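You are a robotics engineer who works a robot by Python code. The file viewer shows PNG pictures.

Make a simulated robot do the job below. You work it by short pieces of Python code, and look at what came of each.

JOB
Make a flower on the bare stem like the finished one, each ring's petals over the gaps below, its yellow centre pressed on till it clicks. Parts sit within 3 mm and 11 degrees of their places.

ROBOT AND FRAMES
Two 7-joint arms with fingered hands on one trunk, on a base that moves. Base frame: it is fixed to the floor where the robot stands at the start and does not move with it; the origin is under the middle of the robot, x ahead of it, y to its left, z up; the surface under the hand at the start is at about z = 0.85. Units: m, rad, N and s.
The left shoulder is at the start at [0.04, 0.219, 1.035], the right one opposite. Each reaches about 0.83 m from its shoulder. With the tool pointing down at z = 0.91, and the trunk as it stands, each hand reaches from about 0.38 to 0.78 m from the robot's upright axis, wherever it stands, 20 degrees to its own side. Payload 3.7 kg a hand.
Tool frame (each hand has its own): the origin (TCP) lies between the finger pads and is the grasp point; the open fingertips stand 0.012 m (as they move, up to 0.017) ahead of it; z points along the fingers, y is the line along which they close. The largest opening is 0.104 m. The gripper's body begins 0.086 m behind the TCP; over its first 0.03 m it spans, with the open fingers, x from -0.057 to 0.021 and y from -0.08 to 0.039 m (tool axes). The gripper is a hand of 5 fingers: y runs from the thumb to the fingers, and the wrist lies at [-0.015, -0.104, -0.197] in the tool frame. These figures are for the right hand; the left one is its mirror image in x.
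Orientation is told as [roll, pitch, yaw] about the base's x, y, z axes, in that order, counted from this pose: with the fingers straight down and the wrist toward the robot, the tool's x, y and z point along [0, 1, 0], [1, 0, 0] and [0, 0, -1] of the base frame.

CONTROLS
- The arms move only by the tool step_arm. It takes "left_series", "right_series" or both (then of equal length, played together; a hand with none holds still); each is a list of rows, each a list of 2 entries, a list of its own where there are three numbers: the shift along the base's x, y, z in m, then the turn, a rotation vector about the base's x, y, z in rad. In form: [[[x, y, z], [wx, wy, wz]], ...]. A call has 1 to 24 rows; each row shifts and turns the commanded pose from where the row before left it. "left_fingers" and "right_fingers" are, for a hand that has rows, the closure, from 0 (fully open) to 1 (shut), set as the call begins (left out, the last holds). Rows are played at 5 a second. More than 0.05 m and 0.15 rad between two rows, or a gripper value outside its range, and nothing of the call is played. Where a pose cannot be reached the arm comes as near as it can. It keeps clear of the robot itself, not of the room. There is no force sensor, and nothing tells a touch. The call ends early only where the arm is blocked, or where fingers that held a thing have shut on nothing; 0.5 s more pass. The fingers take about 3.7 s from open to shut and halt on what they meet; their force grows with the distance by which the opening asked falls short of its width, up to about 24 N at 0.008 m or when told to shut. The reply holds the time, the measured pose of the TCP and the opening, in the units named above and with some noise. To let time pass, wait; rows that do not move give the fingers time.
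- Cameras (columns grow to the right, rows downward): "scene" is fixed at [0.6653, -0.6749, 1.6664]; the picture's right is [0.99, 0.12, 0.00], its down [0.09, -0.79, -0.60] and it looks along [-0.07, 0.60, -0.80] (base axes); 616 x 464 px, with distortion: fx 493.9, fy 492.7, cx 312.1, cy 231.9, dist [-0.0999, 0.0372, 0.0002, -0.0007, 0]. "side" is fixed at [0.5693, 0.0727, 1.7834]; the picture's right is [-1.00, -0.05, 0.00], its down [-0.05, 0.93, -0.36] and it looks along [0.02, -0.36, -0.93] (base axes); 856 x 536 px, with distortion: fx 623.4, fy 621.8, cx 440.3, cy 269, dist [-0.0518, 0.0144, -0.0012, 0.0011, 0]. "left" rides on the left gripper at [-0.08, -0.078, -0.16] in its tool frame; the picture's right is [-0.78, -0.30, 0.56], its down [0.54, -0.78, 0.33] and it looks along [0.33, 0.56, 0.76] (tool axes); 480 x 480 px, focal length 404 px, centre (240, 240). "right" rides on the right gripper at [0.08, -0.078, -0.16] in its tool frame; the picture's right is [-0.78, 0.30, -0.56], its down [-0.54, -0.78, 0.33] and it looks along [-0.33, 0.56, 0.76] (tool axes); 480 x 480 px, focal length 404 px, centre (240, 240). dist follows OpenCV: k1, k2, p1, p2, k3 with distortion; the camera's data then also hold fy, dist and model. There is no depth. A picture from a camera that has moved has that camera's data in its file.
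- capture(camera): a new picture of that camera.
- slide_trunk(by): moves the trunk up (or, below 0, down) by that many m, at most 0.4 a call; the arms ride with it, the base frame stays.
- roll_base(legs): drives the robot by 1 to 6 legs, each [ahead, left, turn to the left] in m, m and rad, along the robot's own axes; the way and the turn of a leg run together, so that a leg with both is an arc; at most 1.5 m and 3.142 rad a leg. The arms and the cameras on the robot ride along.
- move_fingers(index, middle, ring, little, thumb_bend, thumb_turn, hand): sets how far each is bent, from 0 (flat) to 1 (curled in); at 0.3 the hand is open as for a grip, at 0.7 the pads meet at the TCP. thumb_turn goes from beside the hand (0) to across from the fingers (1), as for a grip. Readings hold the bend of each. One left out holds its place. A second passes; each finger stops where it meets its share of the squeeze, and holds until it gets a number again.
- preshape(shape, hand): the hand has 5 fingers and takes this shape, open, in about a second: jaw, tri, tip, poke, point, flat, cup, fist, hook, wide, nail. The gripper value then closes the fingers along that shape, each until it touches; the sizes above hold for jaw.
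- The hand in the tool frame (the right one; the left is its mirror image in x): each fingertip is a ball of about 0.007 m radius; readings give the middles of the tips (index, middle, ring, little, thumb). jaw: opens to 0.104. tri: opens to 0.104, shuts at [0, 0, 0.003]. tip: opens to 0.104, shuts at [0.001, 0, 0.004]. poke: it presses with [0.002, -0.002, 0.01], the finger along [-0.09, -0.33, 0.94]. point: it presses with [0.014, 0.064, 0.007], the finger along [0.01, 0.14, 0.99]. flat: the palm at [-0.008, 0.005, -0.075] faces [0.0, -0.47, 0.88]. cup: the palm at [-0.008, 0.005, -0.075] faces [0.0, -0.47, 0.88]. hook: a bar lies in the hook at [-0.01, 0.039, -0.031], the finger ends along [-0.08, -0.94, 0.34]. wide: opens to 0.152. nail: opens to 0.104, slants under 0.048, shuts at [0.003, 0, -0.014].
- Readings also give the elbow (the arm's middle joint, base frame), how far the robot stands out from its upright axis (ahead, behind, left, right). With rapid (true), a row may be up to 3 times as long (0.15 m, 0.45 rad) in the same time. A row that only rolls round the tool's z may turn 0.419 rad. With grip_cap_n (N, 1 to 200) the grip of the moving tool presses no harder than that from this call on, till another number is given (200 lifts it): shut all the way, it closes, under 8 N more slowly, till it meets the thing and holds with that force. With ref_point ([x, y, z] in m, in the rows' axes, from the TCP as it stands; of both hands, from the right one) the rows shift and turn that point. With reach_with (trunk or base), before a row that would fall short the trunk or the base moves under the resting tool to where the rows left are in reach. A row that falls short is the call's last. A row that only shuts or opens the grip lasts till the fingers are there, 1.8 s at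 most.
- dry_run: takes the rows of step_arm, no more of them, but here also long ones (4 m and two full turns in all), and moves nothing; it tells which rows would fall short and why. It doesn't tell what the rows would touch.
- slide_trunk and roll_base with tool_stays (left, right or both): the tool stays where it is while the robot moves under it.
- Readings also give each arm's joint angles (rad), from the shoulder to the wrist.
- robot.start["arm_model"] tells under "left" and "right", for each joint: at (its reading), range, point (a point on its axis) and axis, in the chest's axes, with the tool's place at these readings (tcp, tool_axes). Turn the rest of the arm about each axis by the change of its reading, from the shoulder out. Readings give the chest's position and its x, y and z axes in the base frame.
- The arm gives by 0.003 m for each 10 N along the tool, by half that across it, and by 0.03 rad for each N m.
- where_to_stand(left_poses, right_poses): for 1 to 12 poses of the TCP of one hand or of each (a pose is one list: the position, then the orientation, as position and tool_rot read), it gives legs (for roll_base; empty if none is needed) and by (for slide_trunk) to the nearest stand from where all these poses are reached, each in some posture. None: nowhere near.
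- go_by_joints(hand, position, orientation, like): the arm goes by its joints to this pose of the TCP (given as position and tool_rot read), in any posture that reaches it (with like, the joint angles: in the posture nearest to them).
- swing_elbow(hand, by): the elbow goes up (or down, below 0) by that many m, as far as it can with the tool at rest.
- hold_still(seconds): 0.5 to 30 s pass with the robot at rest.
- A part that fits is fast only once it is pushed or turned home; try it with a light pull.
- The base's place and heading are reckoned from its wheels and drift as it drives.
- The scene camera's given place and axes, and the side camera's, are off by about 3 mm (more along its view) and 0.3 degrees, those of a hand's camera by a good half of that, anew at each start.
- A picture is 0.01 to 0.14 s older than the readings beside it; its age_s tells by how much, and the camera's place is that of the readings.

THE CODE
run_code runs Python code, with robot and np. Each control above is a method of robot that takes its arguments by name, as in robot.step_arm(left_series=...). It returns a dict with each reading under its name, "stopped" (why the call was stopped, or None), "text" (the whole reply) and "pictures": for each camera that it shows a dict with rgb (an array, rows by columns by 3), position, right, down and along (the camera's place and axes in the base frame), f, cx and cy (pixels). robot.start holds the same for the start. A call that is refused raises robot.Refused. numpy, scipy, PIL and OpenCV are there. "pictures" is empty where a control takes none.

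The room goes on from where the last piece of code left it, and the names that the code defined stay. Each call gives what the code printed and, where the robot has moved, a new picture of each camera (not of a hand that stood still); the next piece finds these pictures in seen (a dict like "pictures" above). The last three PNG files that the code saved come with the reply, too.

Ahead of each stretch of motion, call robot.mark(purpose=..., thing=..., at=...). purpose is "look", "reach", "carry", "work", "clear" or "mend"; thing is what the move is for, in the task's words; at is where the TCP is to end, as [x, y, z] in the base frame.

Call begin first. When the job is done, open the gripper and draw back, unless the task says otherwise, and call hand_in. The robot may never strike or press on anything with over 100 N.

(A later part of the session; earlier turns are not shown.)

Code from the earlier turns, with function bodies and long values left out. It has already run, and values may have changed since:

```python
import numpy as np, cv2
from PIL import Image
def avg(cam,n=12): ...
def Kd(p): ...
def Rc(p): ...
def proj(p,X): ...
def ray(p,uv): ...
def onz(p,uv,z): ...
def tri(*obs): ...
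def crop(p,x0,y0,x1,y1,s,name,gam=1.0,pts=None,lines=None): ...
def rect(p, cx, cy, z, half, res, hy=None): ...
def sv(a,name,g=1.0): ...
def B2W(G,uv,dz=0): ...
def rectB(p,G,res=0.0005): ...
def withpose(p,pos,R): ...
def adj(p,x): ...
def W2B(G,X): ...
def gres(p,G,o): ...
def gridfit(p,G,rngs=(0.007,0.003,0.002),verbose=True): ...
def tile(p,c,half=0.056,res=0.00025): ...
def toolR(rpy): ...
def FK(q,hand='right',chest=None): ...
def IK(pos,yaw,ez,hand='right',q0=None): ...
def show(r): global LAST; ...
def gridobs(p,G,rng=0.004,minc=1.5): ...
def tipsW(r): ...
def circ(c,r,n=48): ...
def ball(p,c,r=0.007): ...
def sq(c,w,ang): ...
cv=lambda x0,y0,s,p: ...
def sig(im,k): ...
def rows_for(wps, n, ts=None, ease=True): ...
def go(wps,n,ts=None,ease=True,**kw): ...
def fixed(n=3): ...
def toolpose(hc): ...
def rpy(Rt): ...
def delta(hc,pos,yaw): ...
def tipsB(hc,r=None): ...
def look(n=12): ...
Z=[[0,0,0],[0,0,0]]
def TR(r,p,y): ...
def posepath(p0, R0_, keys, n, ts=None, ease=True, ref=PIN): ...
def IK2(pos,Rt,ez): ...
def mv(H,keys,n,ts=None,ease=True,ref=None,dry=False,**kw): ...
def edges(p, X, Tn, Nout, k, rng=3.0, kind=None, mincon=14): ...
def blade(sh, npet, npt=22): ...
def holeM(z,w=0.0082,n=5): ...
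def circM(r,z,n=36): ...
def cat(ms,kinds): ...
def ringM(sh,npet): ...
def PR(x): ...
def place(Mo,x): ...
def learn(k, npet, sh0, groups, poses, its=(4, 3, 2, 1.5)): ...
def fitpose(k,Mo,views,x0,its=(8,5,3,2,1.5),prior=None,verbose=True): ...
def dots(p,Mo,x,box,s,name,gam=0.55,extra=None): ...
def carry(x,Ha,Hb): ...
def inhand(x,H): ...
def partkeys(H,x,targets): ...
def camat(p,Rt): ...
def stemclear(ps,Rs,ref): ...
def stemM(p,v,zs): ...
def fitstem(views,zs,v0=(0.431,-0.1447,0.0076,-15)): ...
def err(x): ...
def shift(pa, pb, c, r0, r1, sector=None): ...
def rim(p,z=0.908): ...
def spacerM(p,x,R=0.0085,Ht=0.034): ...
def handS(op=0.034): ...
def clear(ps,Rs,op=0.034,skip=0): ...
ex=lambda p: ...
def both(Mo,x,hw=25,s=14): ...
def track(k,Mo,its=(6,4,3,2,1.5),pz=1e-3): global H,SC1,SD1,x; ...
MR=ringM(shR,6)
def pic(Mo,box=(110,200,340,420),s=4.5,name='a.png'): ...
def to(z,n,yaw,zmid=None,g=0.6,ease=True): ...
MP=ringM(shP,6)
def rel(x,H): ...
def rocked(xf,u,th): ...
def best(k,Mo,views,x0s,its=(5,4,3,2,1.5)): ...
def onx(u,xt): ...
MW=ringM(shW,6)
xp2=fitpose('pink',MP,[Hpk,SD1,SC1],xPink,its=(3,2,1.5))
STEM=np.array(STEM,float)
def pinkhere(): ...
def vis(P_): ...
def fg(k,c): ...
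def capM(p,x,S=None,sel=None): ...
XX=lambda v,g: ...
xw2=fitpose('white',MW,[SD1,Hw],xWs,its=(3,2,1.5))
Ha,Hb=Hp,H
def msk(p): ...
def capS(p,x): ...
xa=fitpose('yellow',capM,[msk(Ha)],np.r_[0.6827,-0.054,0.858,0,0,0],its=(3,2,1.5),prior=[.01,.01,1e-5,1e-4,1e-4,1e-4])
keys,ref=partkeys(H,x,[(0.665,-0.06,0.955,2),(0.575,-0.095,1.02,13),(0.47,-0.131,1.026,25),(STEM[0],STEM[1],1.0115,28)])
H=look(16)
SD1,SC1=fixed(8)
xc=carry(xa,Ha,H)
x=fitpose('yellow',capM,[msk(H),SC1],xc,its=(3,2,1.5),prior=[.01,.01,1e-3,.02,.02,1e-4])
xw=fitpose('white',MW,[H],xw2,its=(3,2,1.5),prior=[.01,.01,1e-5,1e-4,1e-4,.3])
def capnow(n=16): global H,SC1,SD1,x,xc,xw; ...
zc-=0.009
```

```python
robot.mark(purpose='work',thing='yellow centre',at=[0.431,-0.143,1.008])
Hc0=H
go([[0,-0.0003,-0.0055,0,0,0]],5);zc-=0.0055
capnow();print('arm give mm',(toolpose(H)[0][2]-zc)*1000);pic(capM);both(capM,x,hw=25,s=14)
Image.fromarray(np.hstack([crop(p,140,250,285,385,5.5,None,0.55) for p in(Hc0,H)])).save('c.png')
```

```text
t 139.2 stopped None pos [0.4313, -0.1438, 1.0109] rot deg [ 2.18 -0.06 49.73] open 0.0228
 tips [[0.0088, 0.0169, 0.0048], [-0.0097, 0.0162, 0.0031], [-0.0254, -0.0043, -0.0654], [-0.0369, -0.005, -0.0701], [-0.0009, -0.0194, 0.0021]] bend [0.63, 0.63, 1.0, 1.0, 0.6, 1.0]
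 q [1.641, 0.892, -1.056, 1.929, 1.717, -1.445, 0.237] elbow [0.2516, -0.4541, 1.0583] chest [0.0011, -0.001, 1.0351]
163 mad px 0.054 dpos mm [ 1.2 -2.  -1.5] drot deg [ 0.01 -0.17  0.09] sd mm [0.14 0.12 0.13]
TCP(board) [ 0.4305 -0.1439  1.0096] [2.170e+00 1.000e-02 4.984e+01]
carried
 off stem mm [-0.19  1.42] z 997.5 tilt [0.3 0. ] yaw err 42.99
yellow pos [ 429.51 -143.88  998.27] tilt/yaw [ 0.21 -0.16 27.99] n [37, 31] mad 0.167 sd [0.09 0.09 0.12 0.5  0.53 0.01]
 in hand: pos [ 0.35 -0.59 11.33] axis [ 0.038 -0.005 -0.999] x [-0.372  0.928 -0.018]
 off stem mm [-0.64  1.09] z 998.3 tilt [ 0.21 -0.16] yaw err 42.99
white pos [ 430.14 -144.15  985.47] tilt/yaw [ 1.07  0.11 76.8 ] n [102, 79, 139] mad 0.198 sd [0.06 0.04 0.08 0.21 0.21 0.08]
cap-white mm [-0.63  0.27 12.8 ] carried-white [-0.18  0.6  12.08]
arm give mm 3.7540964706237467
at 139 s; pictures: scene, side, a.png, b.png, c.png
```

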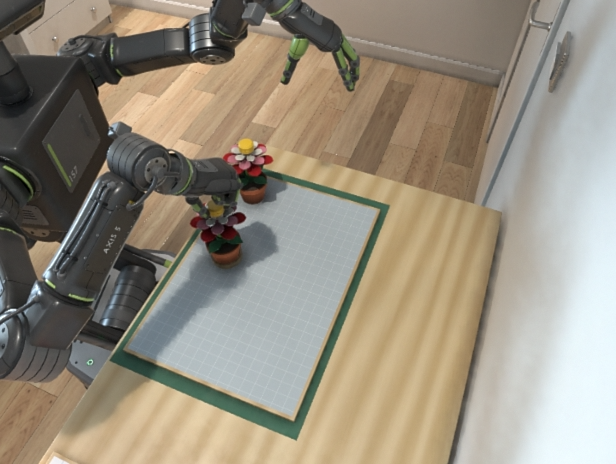

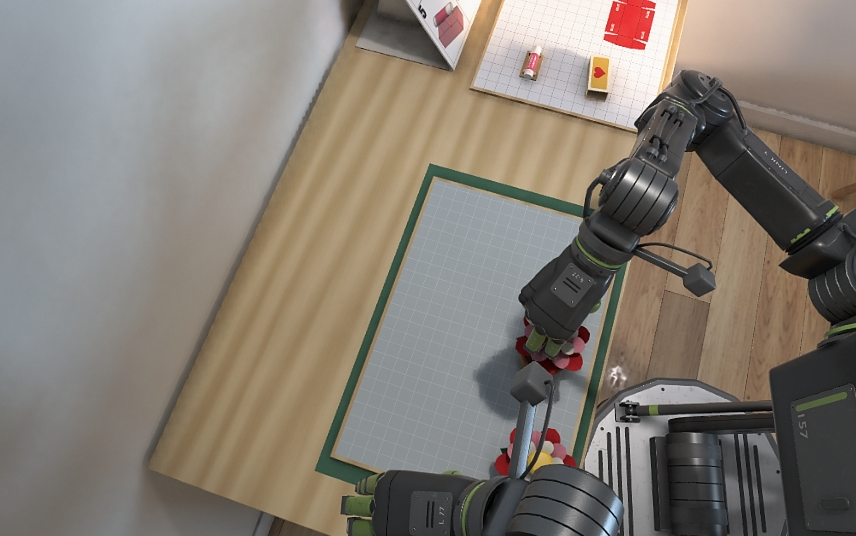

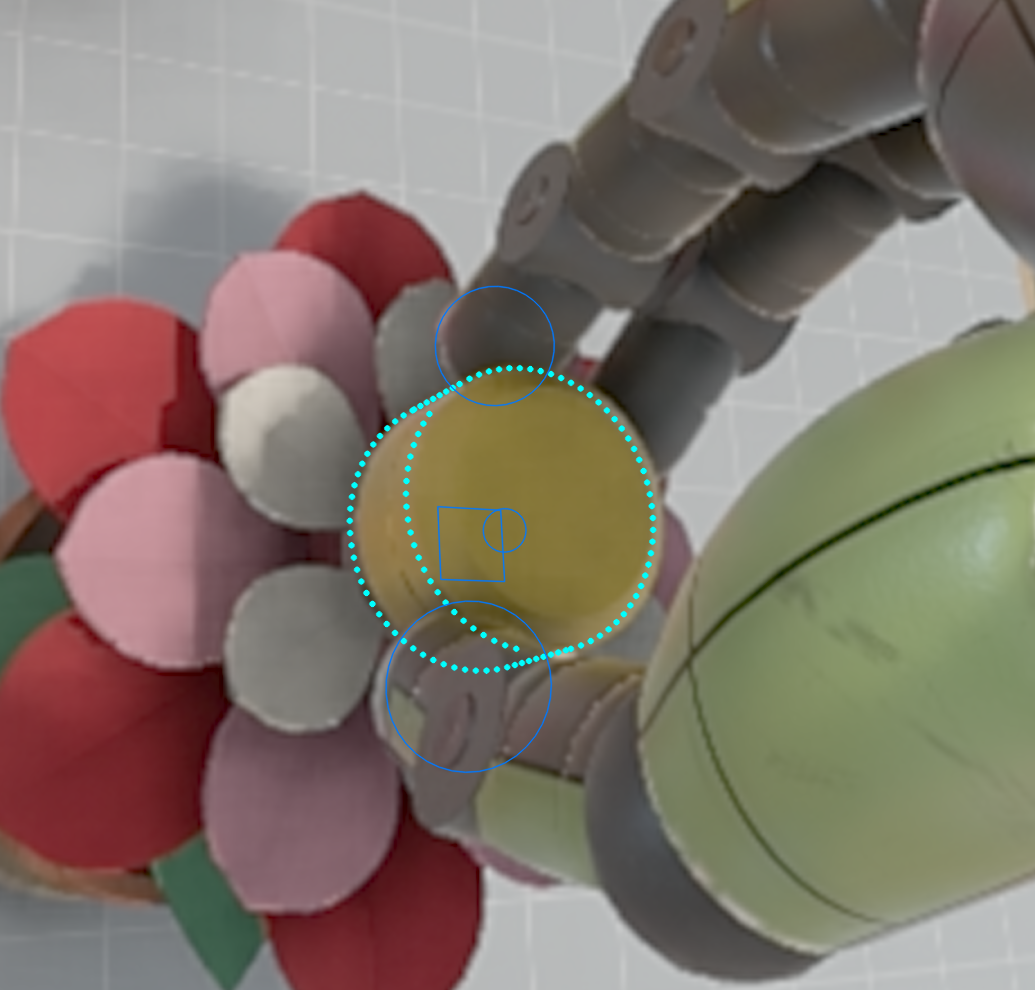

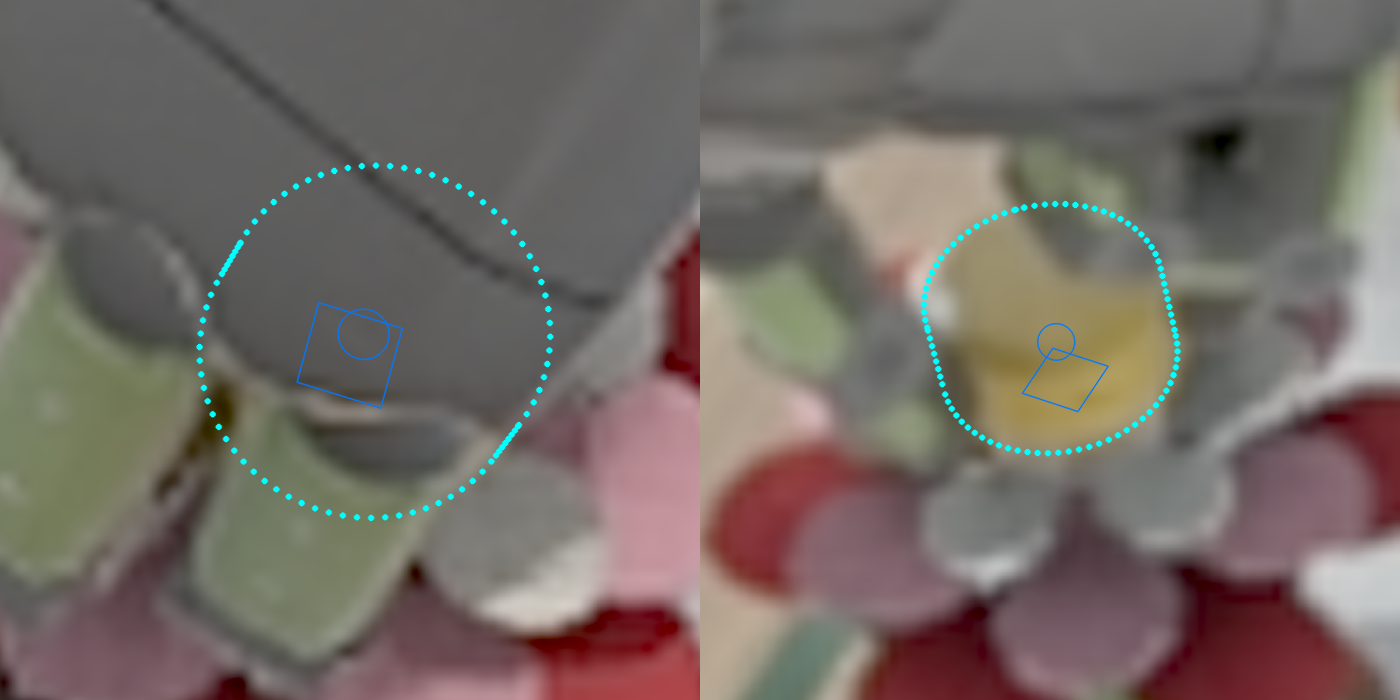

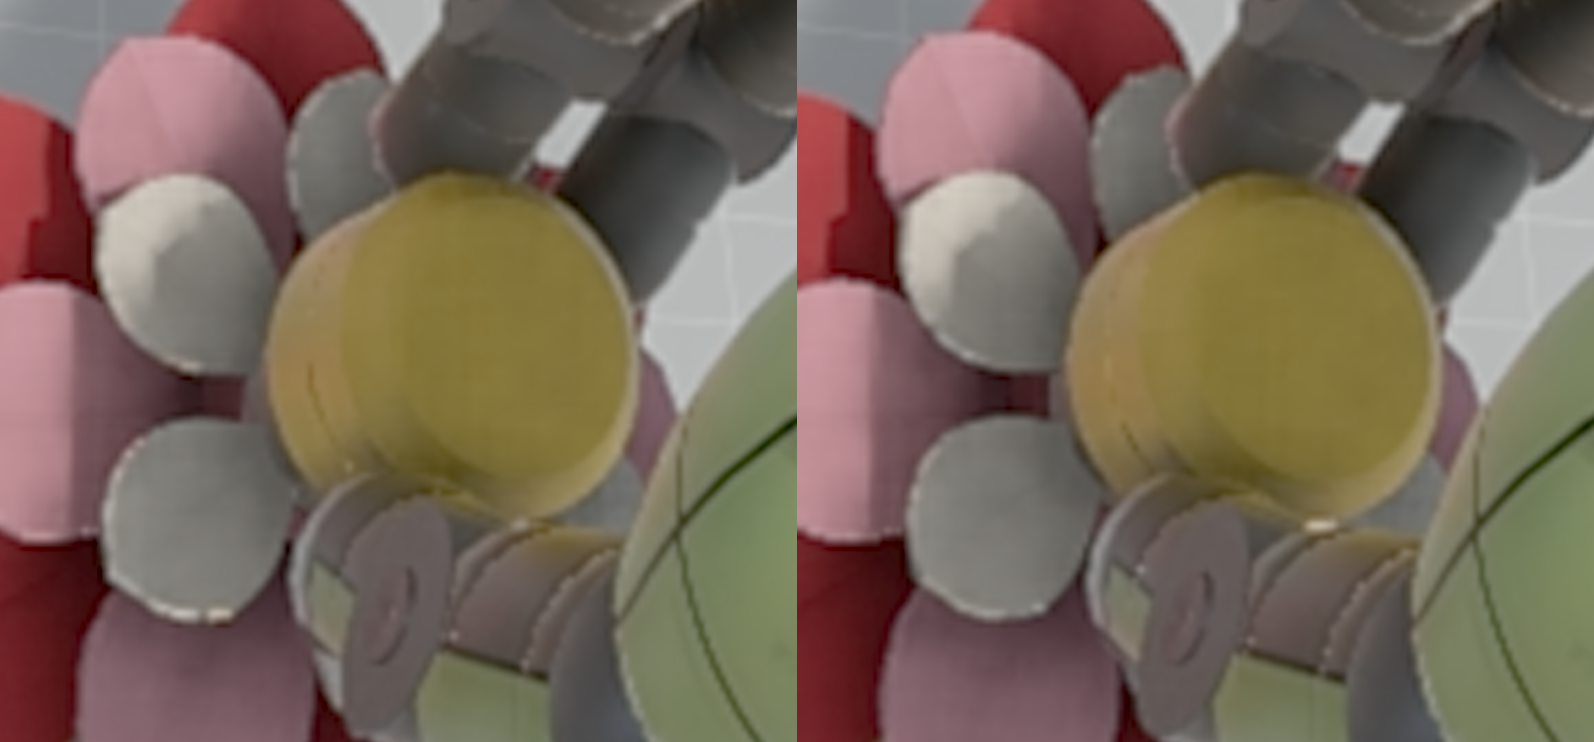

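```python
Hc1=H
go([[0,-0.0005,-0.0024,0,0,0]],3,grip_cap_n=18);zc-=0.0024
capnow();print('arm give mm',(toolpose(H)[0][2]-zc)*1000)
Hc2=H;SCc2=SC1;SDc2=SD1
Image.fromarray(np.hstack([crop(p,140,250,285,385,5.5,None,0.55) for p in(Hc1,H)])).save('c.png')
```

```text
t 140.0 stopped None pos [0.4315, -0.1443, 1.0105] rot deg [ 2.18 -0.17 49.73] open 0.0228
 tips [[0.0088, 0.0169, 0.0048], [-0.0093, 0.0164, 0.0031], [-0.0254, -0.0043, -0.0654], [-0.0369, -0.005, -0.0701], [-0.0009, -0.0194, 0.0021]] bend [0.63, 0.63, 1.0, 1.0, 0.6, 1.0]
 q [1.639, 0.895, -1.054, 1.929, 1.717, -1.442, 0.232] elbow [0.2507, -0.4555, 1.0591] chest [0.0009, -0.0007, 1.0351]
163 mad px 0.056 dpos mm [ 0.5 -1.6 -1.5] drot deg [-0.05 -0.11 -0.02] sd mm [0.14 0.12 0.13]
TCP(board) [ 0.4307 -0.1445  1.0092] [ 2.19 -0.11 49.87]
carried
 off stem mm [0.02 0.85] z 997.2 tilt [ 0.41 -0.06] yaw err 43.03
yellow pos [ 429.93 -144.54  999.39] tilt/yaw [ 0.2  -0.04 28.03] n [39, 28] mad 0.182 sd [0.11 0.09 0.13 0.55 0.54 0.01]
 in hand: pos [ 0.19 -0.52  9.83] axis [ 0.036 -0.001 -0.999] x [-0.372  0.928 -0.015]
 off stem mm [-0.22  0.43] z 999.4 tilt [ 0.2  -0.04] yaw err 43.03
white pos [ 430.23 -144.31  985.75] tilt/yaw [ 1.36  0.08 76.59] n [99, 76, 143] mad 0.213 sd [0.06 0.05 0.09 0.22 0.23 0.09]
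cap-white mm [-0.3  -0.23 13.64] carried-white [-0.06  0.19 11.43]
arm give mm 5.788989638226161
at 140 s; pictures: scene, side, c.png
```

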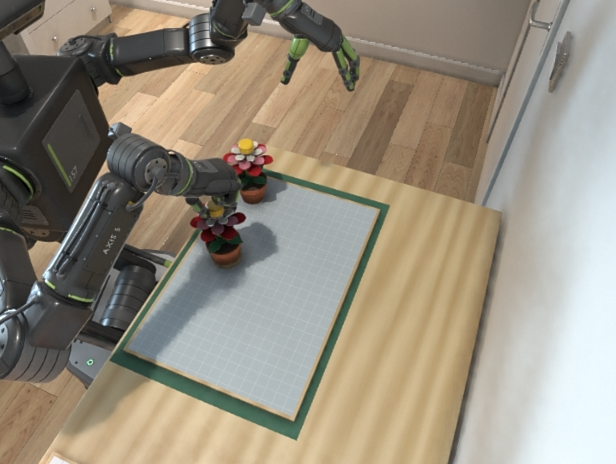

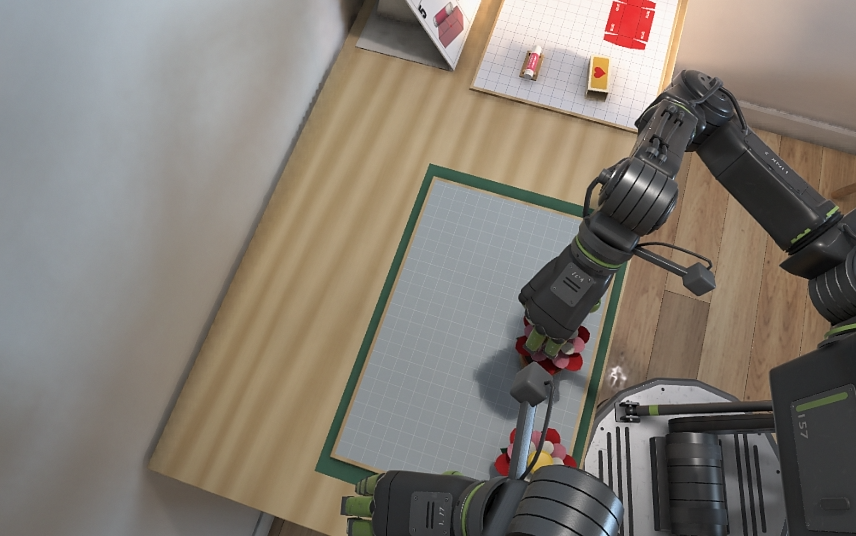

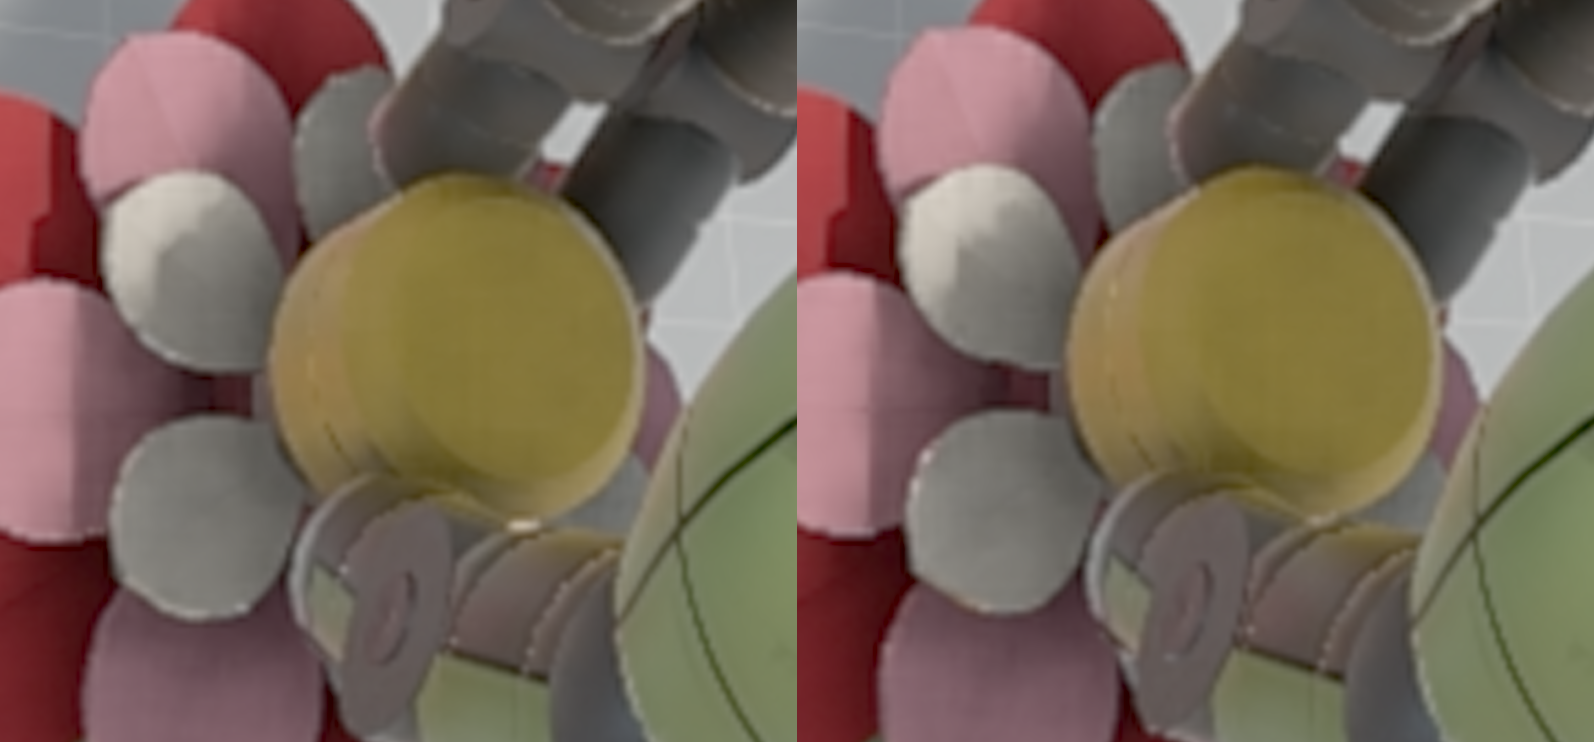

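```python
robot.mark(purpose='work',thing='yellow centre (light pull to check the click)',at=[0.431,-0.144,1.015])
go([[0,0,0.0098,0,0,0]],6,grip_cap_n=10);zc+=0.0098
capnow();print('arm give mm',(toolpose(H)[0][2]-zc)*1000)
Hc3=H
for nm,vs in(('pressed',[msk(Hc2),SDc2,SCc2]),('pulled',[msk(H),SD1,SC1])):
    print(nm);fitpose('pink',MP,vs,xp2+[0,0,0.0015,0,0,0],its=(4,3,2,1.5),prior=[.01,.01,.01,.02,.02,.3]);fitpose('red',MR,vs,np.r_[STEM[:2],0.9662,0,0,np.radians(75)],its=(4,3,2,1.5),prior=[.01,.01,.01,.02,.02,.3])
Image.fromarray(np.hstack([crop(p,80,230,285,430,4,None,0.55) for p in(Hc2,H)])).save('c.png')
Image.fromarray(np.hstack([crop(p,180,185,260,275,9,None,0.6) for p in(SCc2,SC1)])).save('b.png')
```

```text
t 141.5 stopped None pos [0.4325, -0.1436, 1.0136] rot deg [ 2.12 -0.23 49.79] open 0.023
 tips [[0.0088, 0.0169, 0.0048], [-0.0086, 0.0167, 0.0037], [-0.0254, -0.0043, -0.0654], [-0.0369, -0.005, -0.0701], [-0.0009, -0.0194, 0.0021]] bend [0.62, 0.62, 1.0, 1.0, 0.59, 1.0]
 q [1.644, 0.894, -1.049, 1.927, 1.719, -1.45, 0.236] elbow [0.2489, -0.4555, 1.0635] chest [0.0024, -0.0006, 1.0353]
165 mad px 0.071 dpos mm [ 0.9 -1.8 -1.3] drot deg [-0.03 -0.07 -0.02] sd mm [0.14 0.12 0.13]
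TCP(board) [ 0.4312 -0.145   1.0118] [ 2.07 -0.09 49.87]
carried
 off stem mm [0.56 0.33] z 999.8 tilt [ 0.32 -0.13] yaw err 43.02
yellow pos [ 430.34 -144.73  999.17] tilt/yaw [ 0.34 -0.1  28.02] n [41, 35] mad 0.224 sd [0.11 0.11 0.14 0.52 0.54 0.01]
 in hand: pos [ 0.4  -0.36 12.69] axis [ 0.034 -0.004 -0.999] x [-0.372  0.928 -0.016]
 off stem mm [0.19 0.24] z 999.2 tilt [ 0.34 -0.1 ] yaw err 43.02
white pos [ 430.57 -144.91  986.62] tilt/yaw [ 1.65  0.46 76.33] n [106, 81, 119] mad 0.179 sd [0.06 0.05 0.09 0.21 0.23 0.08]
cap-white mm [-0.22  0.18 12.55] carried-white [ 0.15  0.27 13.18]
arm give mm -1.3889364924422054
pressed
pink pos [ 429.92 -144.    974.64] tilt/yaw [  2.03  -0.95 165.88] n [95, 94, 110] mad 0.261 sd [0.06 0.05 0.09 0.14 0.15 0.08]
red pos [ 430.03 -144.4   964.29] tilt/yaw [ 0.19 -0.38 74.31] n [107, 86, 129] mad 0.219 sd [0.04 0.03 0.09 0.14 0.14 0.05]
pulled
pink pos [ 430.21 -144.82  975.92] tilt/yaw [  1.51  -0.48 165.27] n [95, 92, 118] mad 0.259 sd [0.06 0.05 0.1  0.18 0.17 0.07]
red pos [ 430.3  -145.25  965.49] tilt/yaw [ 0.17 -0.09 73.73] n [107, 91, 129] mad 0.209 sd [0.04 0.03 0.09 0.14 0.15 0.05]
at 142 s; pictures: scene, side, c.png, b.png
```

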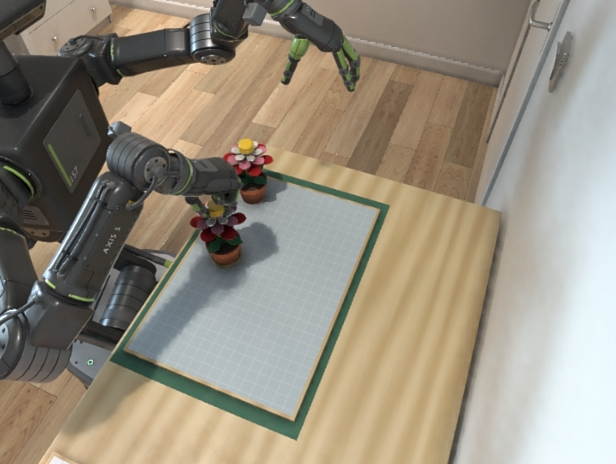

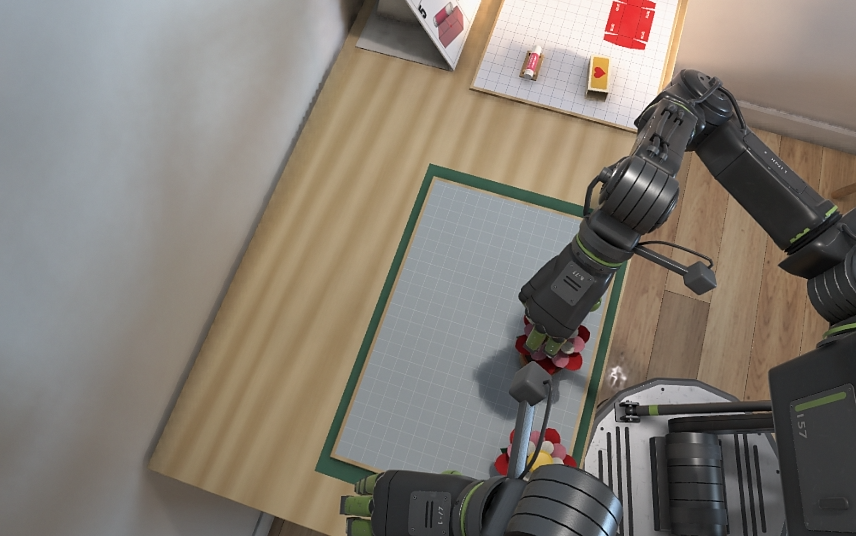

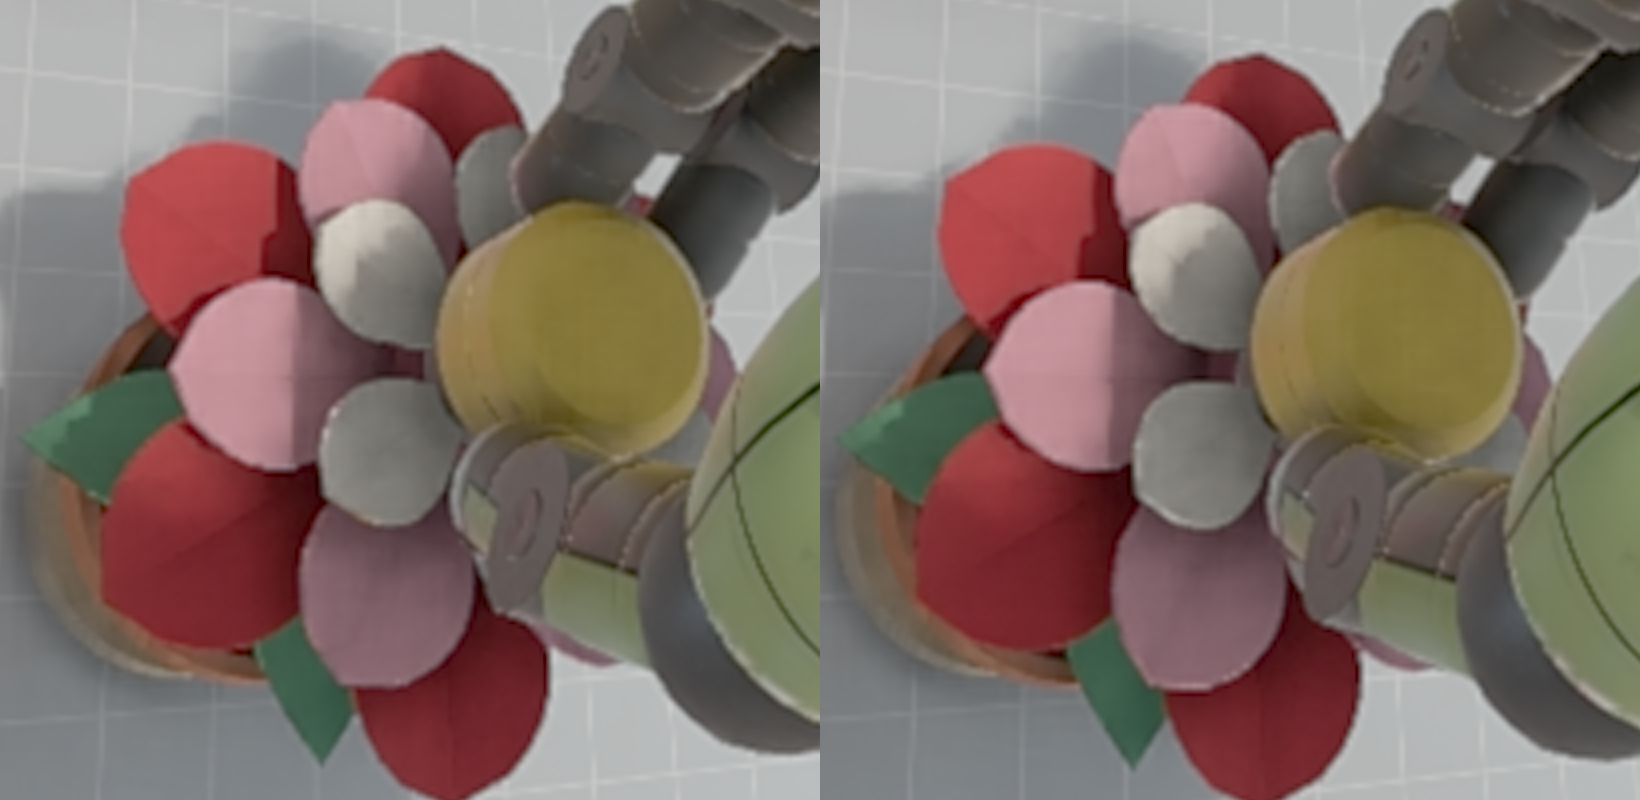

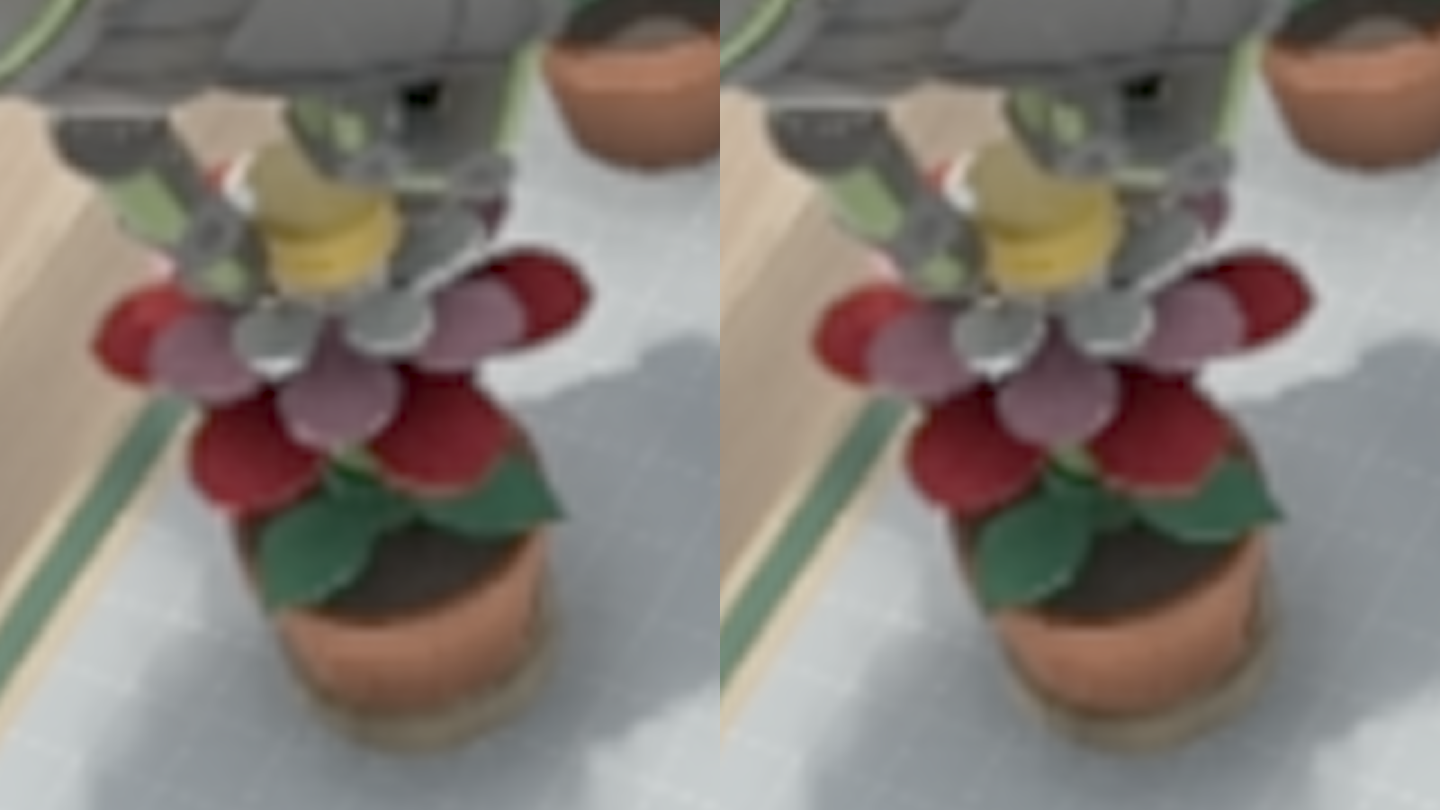

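```python
go([[0,0,0.0022,0,0,0]],3);zc+=0.0022
capnow();print('arm give mm',(toolpose(H)[0][2]-zc)*1000)
Hc4=H;vs=[msk(H),SD1,SC1]
fitpose('white',MW,vs,xw2+[0,0,0.002,0,0,0],its=(4,3,2,1.5),prior=[.01,.01,.01,.02,.02,.3]);fitpose('pink',MP,vs,xp2+[0,0,0.0015,0,0,0],its=(4,3,2,1.5),prior=[.01,.01,.01,.02,.02,.3]);fitpose('red',MR,vs,np.r_[STEM[:2],0.9662,0,0,np.radians(75)],its=(4,3,2,1.5),prior=[.01,.01,.01,.02,.02,.3])
Image.fromarray(np.hstack([crop(p,80,230,285,430,4,None,0.55) for p in(Hc3,H)])).save('c.png')
Image.fromarray(np.hstack([crop(p,180,185,260,275,9,None,0.6) for p in(SCc2,SC1)])).save('b.png')
```

```text
t 142.2 stopped None pos [0.4309, -0.1441, 1.0144] rot deg [ 2.12 -0.23 49.79] open 0.0229
 tips [[0.0088, 0.0169, 0.0048], [-0.0086, 0.0167, 0.0037], [-0.0254, -0.0043, -0.0654], [-0.0369, -0.005, -0.0701], [0.0001, -0.021, 0.0025]] bend [0.62, 0.62, 1.0, 1.0, 0.6, 1.0]
 q [1.646, 0.892, -1.049, 1.925, 1.721, -1.452, 0.236] elbow [0.2489, -0.4555, 1.0635] chest [0.0024, -0.0006, 1.0354]
167 mad px 0.063 dpos mm [-0.4 -2.9 -0.9] drot deg [-0.12 -0.11 -0.03] sd mm [0.14 0.12 0.13]
TCP(board) [ 0.4313 -0.1453  1.0132] [ 2.06 -0.12 49.83]
carried
 off stem mm [0.65 0.02] z 1001.1 tilt [ 0.34 -0.16] yaw err 42.98
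yellow pos [ 430.42 -145.25 1001.55] tilt/yaw [ 0.39 -0.45 27.98] n [32, 31] mad 0.109 sd [0.09 0.11 0.13 0.5  0.54 0.01]
 in hand: pos [ 0.31 -0.52 11.62] axis [ 0.038 -0.008 -0.999] x [-0.372  0.928 -0.022]
 off stem mm [ 0.27 -0.28] z 1001.6 tilt [ 0.39 -0.45] yaw err 42.98
white pos [ 430.48 -145.48  988.5 ] tilt/yaw [ 0.58 -0.29 76.28] n [107, 81, 142] mad 0.212 sd [0.05 0.04 0.09 0.22 0.19 0.08]
cap-white mm [-0.06  0.23 13.06] carried-white [ 0.32  0.53 12.63]
arm give mm -2.2697695034514798
white pos [ 430.47 -145.47  988.45] tilt/yaw [ 0.65 -0.19 76.27] n [107, 82, 142] mad 0.21 sd [0.06 0.05 0.1  0.23 0.21 0.08]
pink pos [ 429.94 -145.26  976.98] tilt/yaw [  1.99   0.41 165.21] n [102, 96, 124] mad 0.274 sd [0.06 0.05 0.09 0.18 0.18 0.08]
red pos [ 430.41 -145.64  966.74] tilt/yaw [-1.000e-02 -3.800e-01  7.374e+01] n [108, 91, 130] mad 0.225 sd [0.04 0.03 0.09 0.14 0.15 0.05]
at 142 s; pictures: scene, side, c.png, b.png
```

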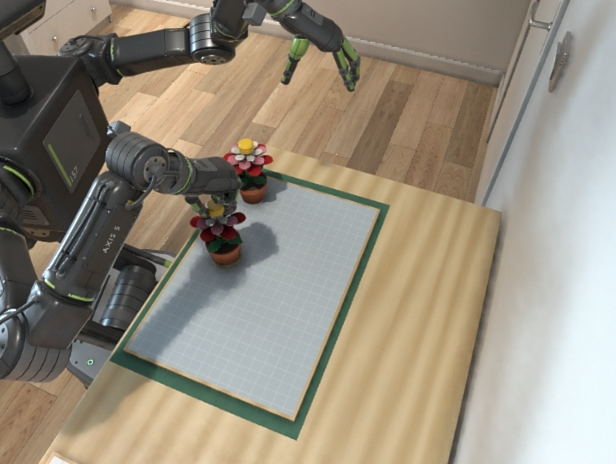

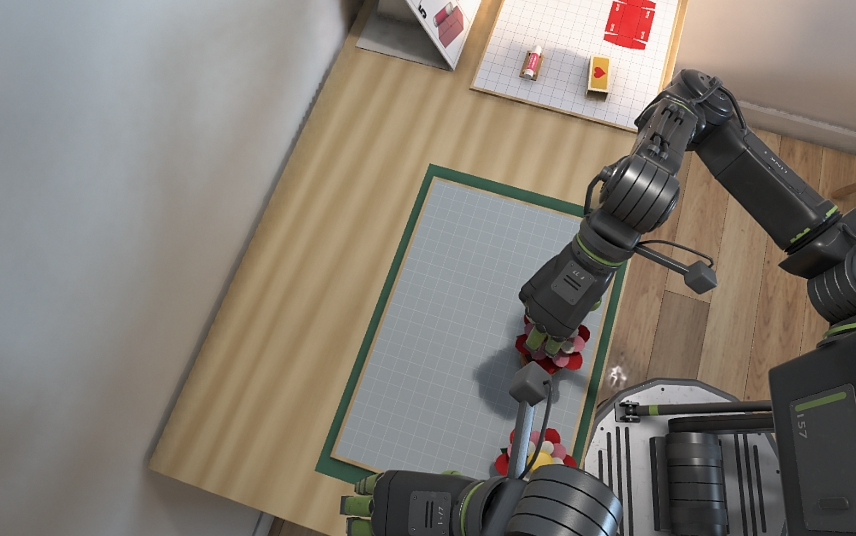

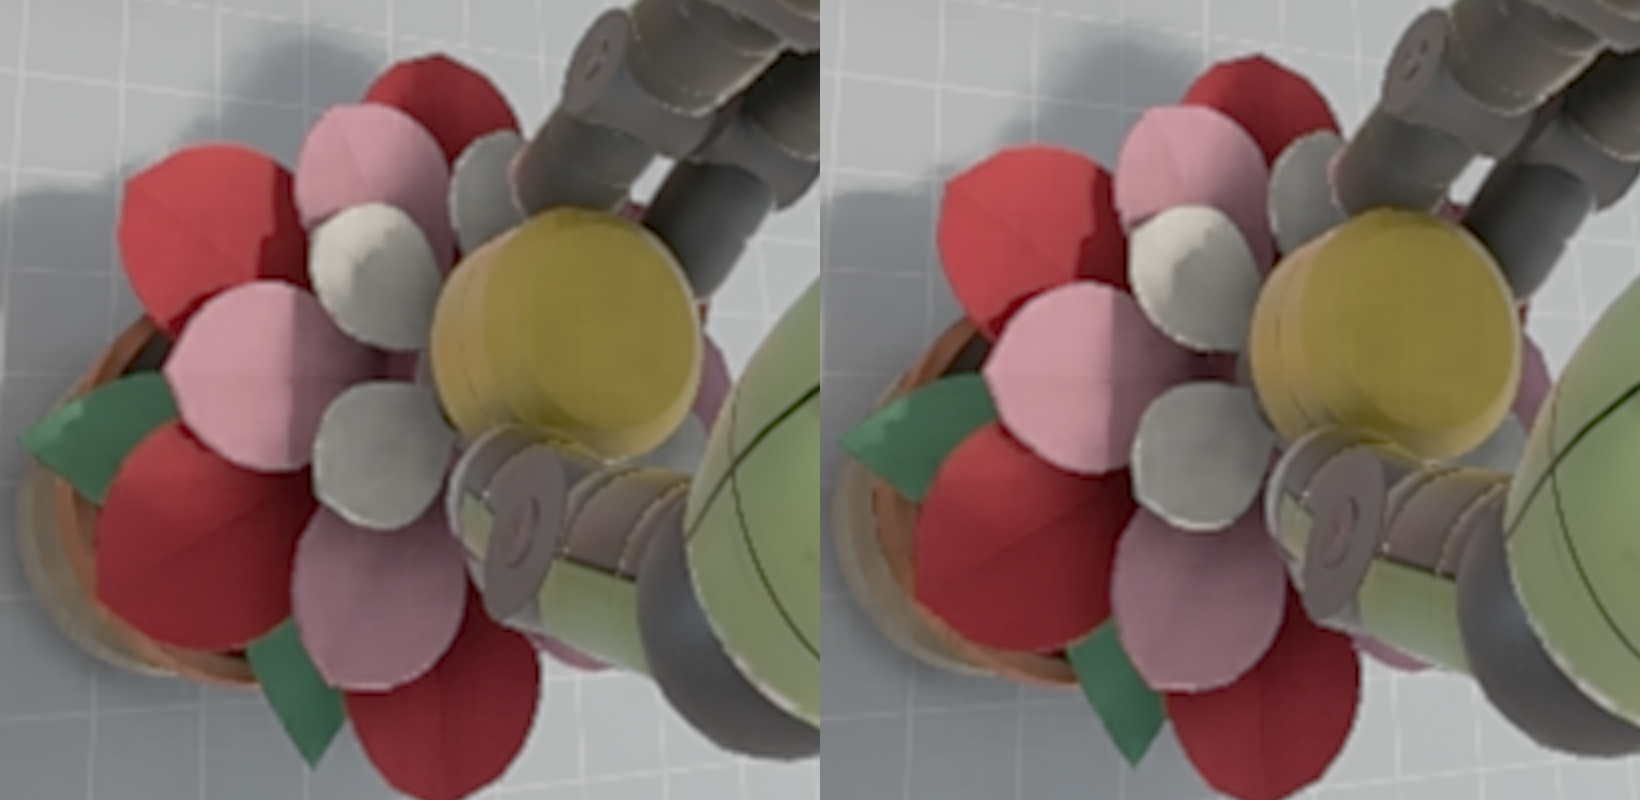

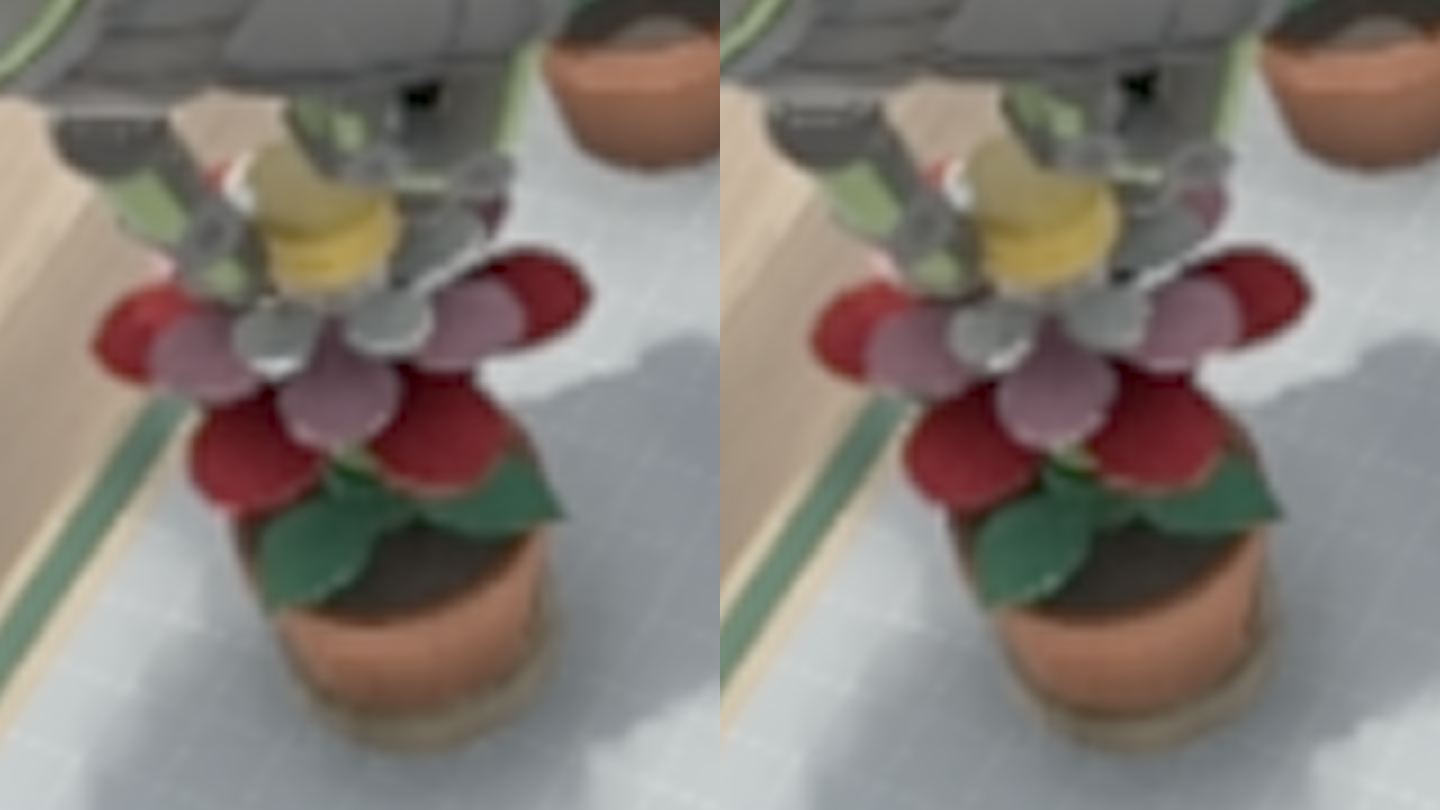

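```python
robot.mark(purpose='work',thing='yellow centre',at=[0.431,-0.144,1.011])
go([[-0.0002,0.0002,-0.0052,0,0,0]],4)
robot.mark(purpose='clear',thing='yellow centre',at=[0.47,-0.28,1.10])
r=robot.step_arm(right_series=[Z],right_fingers=0.57);show(r)
assert r['right_opening']>0.036
go([[0,0,0.04,0,0,0],[0.008,-0.03,0.07,0,0,0],[0.04,-0.135,0.09,0,0,0]],12,right_fingers=0.0)
H=look(24);SD1,SC1=fixed(12);vs=[H,SD1,SC1]
fw=fitpose('white',MW,vs,xw2,its=(3,2,1.5));fp=fitpose('pink',MP,vs,xp2,its=(3,2,1.5));fr=fitpose('red',MR,vs,np.r_[STEM[:2],0.9647,0,0,np.radians(75)],its=(3,2,1.5))
fc=fitpose('yellow',capM,vs,np.r_[STEM[:2],0.999,0,0,0],its=(3,2,1.5),prior=[.01,.01,.01,.1,.1,1e-4])
print('cap-white',((fc-fw)[:3]*1000).round(2))
crop(H,0,0,480,480,2.2,'a.png',0.7)
```

```text
t 143.1 stopped None pos [0.4302, -0.1425, 1.0125] rot deg [ 1.95 -0.23 49.85] open 0.023
 tips [[0.0088, 0.0169, 0.0048], [-0.0086, 0.0167, 0.0037], [-0.0254, -0.0043, -0.0654], [-0.0369, -0.005, -0.0701], [0.0001, -0.021, 0.0025]] bend [0.62, 0.62, 1.0, 1.0, 0.6, 1.0]
 q [1.641, 0.894, -1.049, 1.936, 1.716, -1.447, 0.241] elbow [0.249, -0.4554, 1.0613] chest [0.0023, -0.0006, 1.0354]
t 144.4 stopped None pos [0.4306, -0.1439, 1.0111] rot deg [ 2.12 -0.17 49.73] open 0.0452
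 tips [[0.0091, 0.0299, 0.0035], [-0.0094, 0.0296, 0.0035], [-0.025, -0.0073, -0.0568], [-0.0361, -0.009, -0.0632], [0.0008, -0.0309, 0.003]] bend [0.52, 0.53, 0.96, 0.97, 0.53, 1.0]
 q [1.641, 0.892, -1.051, 1.93, 1.716, -1.447, 0.237] elbow [0.2498, -0.4552, 1.0606] chest [0.0022, -0.0005, 1.0354]
t 147.3 stopped None pos [0.473, -0.2777, 1.1017] rot deg [ 2.12 -0.17 49.73] open 0.0983
 tips [[0.009, 0.0594, 0.0034], [-0.0085, 0.0592, 0.0046], [-0.0252, -0.0072, -0.055], [-0.0364, -0.0092, -0.0613], [0.0002, -0.0587, 0.0023]] bend [0.3, 0.3, 0.95, 0.97, 0.34, 0.97]
 q [1.785, 0.935, -0.96, 1.442, 1.831, -1.737, -0.187] elbow [0.2362, -0.4646, 1.0882] chest [0.0022, -0.001, 1.0353]
383 mad px 0.096 dpos mm [ 0.4 -3.4 -1.1] drot deg [-0.13 -0.08 -0.01] sd mm [0.2  0.16 0.16]
TCP(board) [ 0.4712 -0.2788  1.0992] [ 2.08 -0.13 49.82]
white pos [ 430.24 -144.34  986.43] tilt/yaw [ 1.02 -0.17 75.94] n [169, 229, 3] mad 0.118 sd [0.03 0.03 0.05 0.14 0.15 0.05]
pink pos [ 429.81 -144.49  975.23] tilt/yaw [  1.34   0.31 165.29] n [124, 163, 0] mad 0.241 sd [0.04 0.04 0.08 0.13 0.19 0.07]
red pos [ 429.97 -144.37  964.4 ] tilt/yaw [ 0.16 -0.16 73.78] n [94, 133, 24] mad 0.098 sd [0.03 0.04 0.08 0.09 0.18 0.06]
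yellow pos [ 429.94 -144.24  999.13] tilt/yaw [ 0.36  0.16 -0.  ] n [93, 71, 0] mad 0.099 sd [0.07 0.06 0.08 0.23 0.3  0.01]
cap-white [-0.3  0.1 12.7]
at 147 s; pictures: scene, right, side, a.png
```

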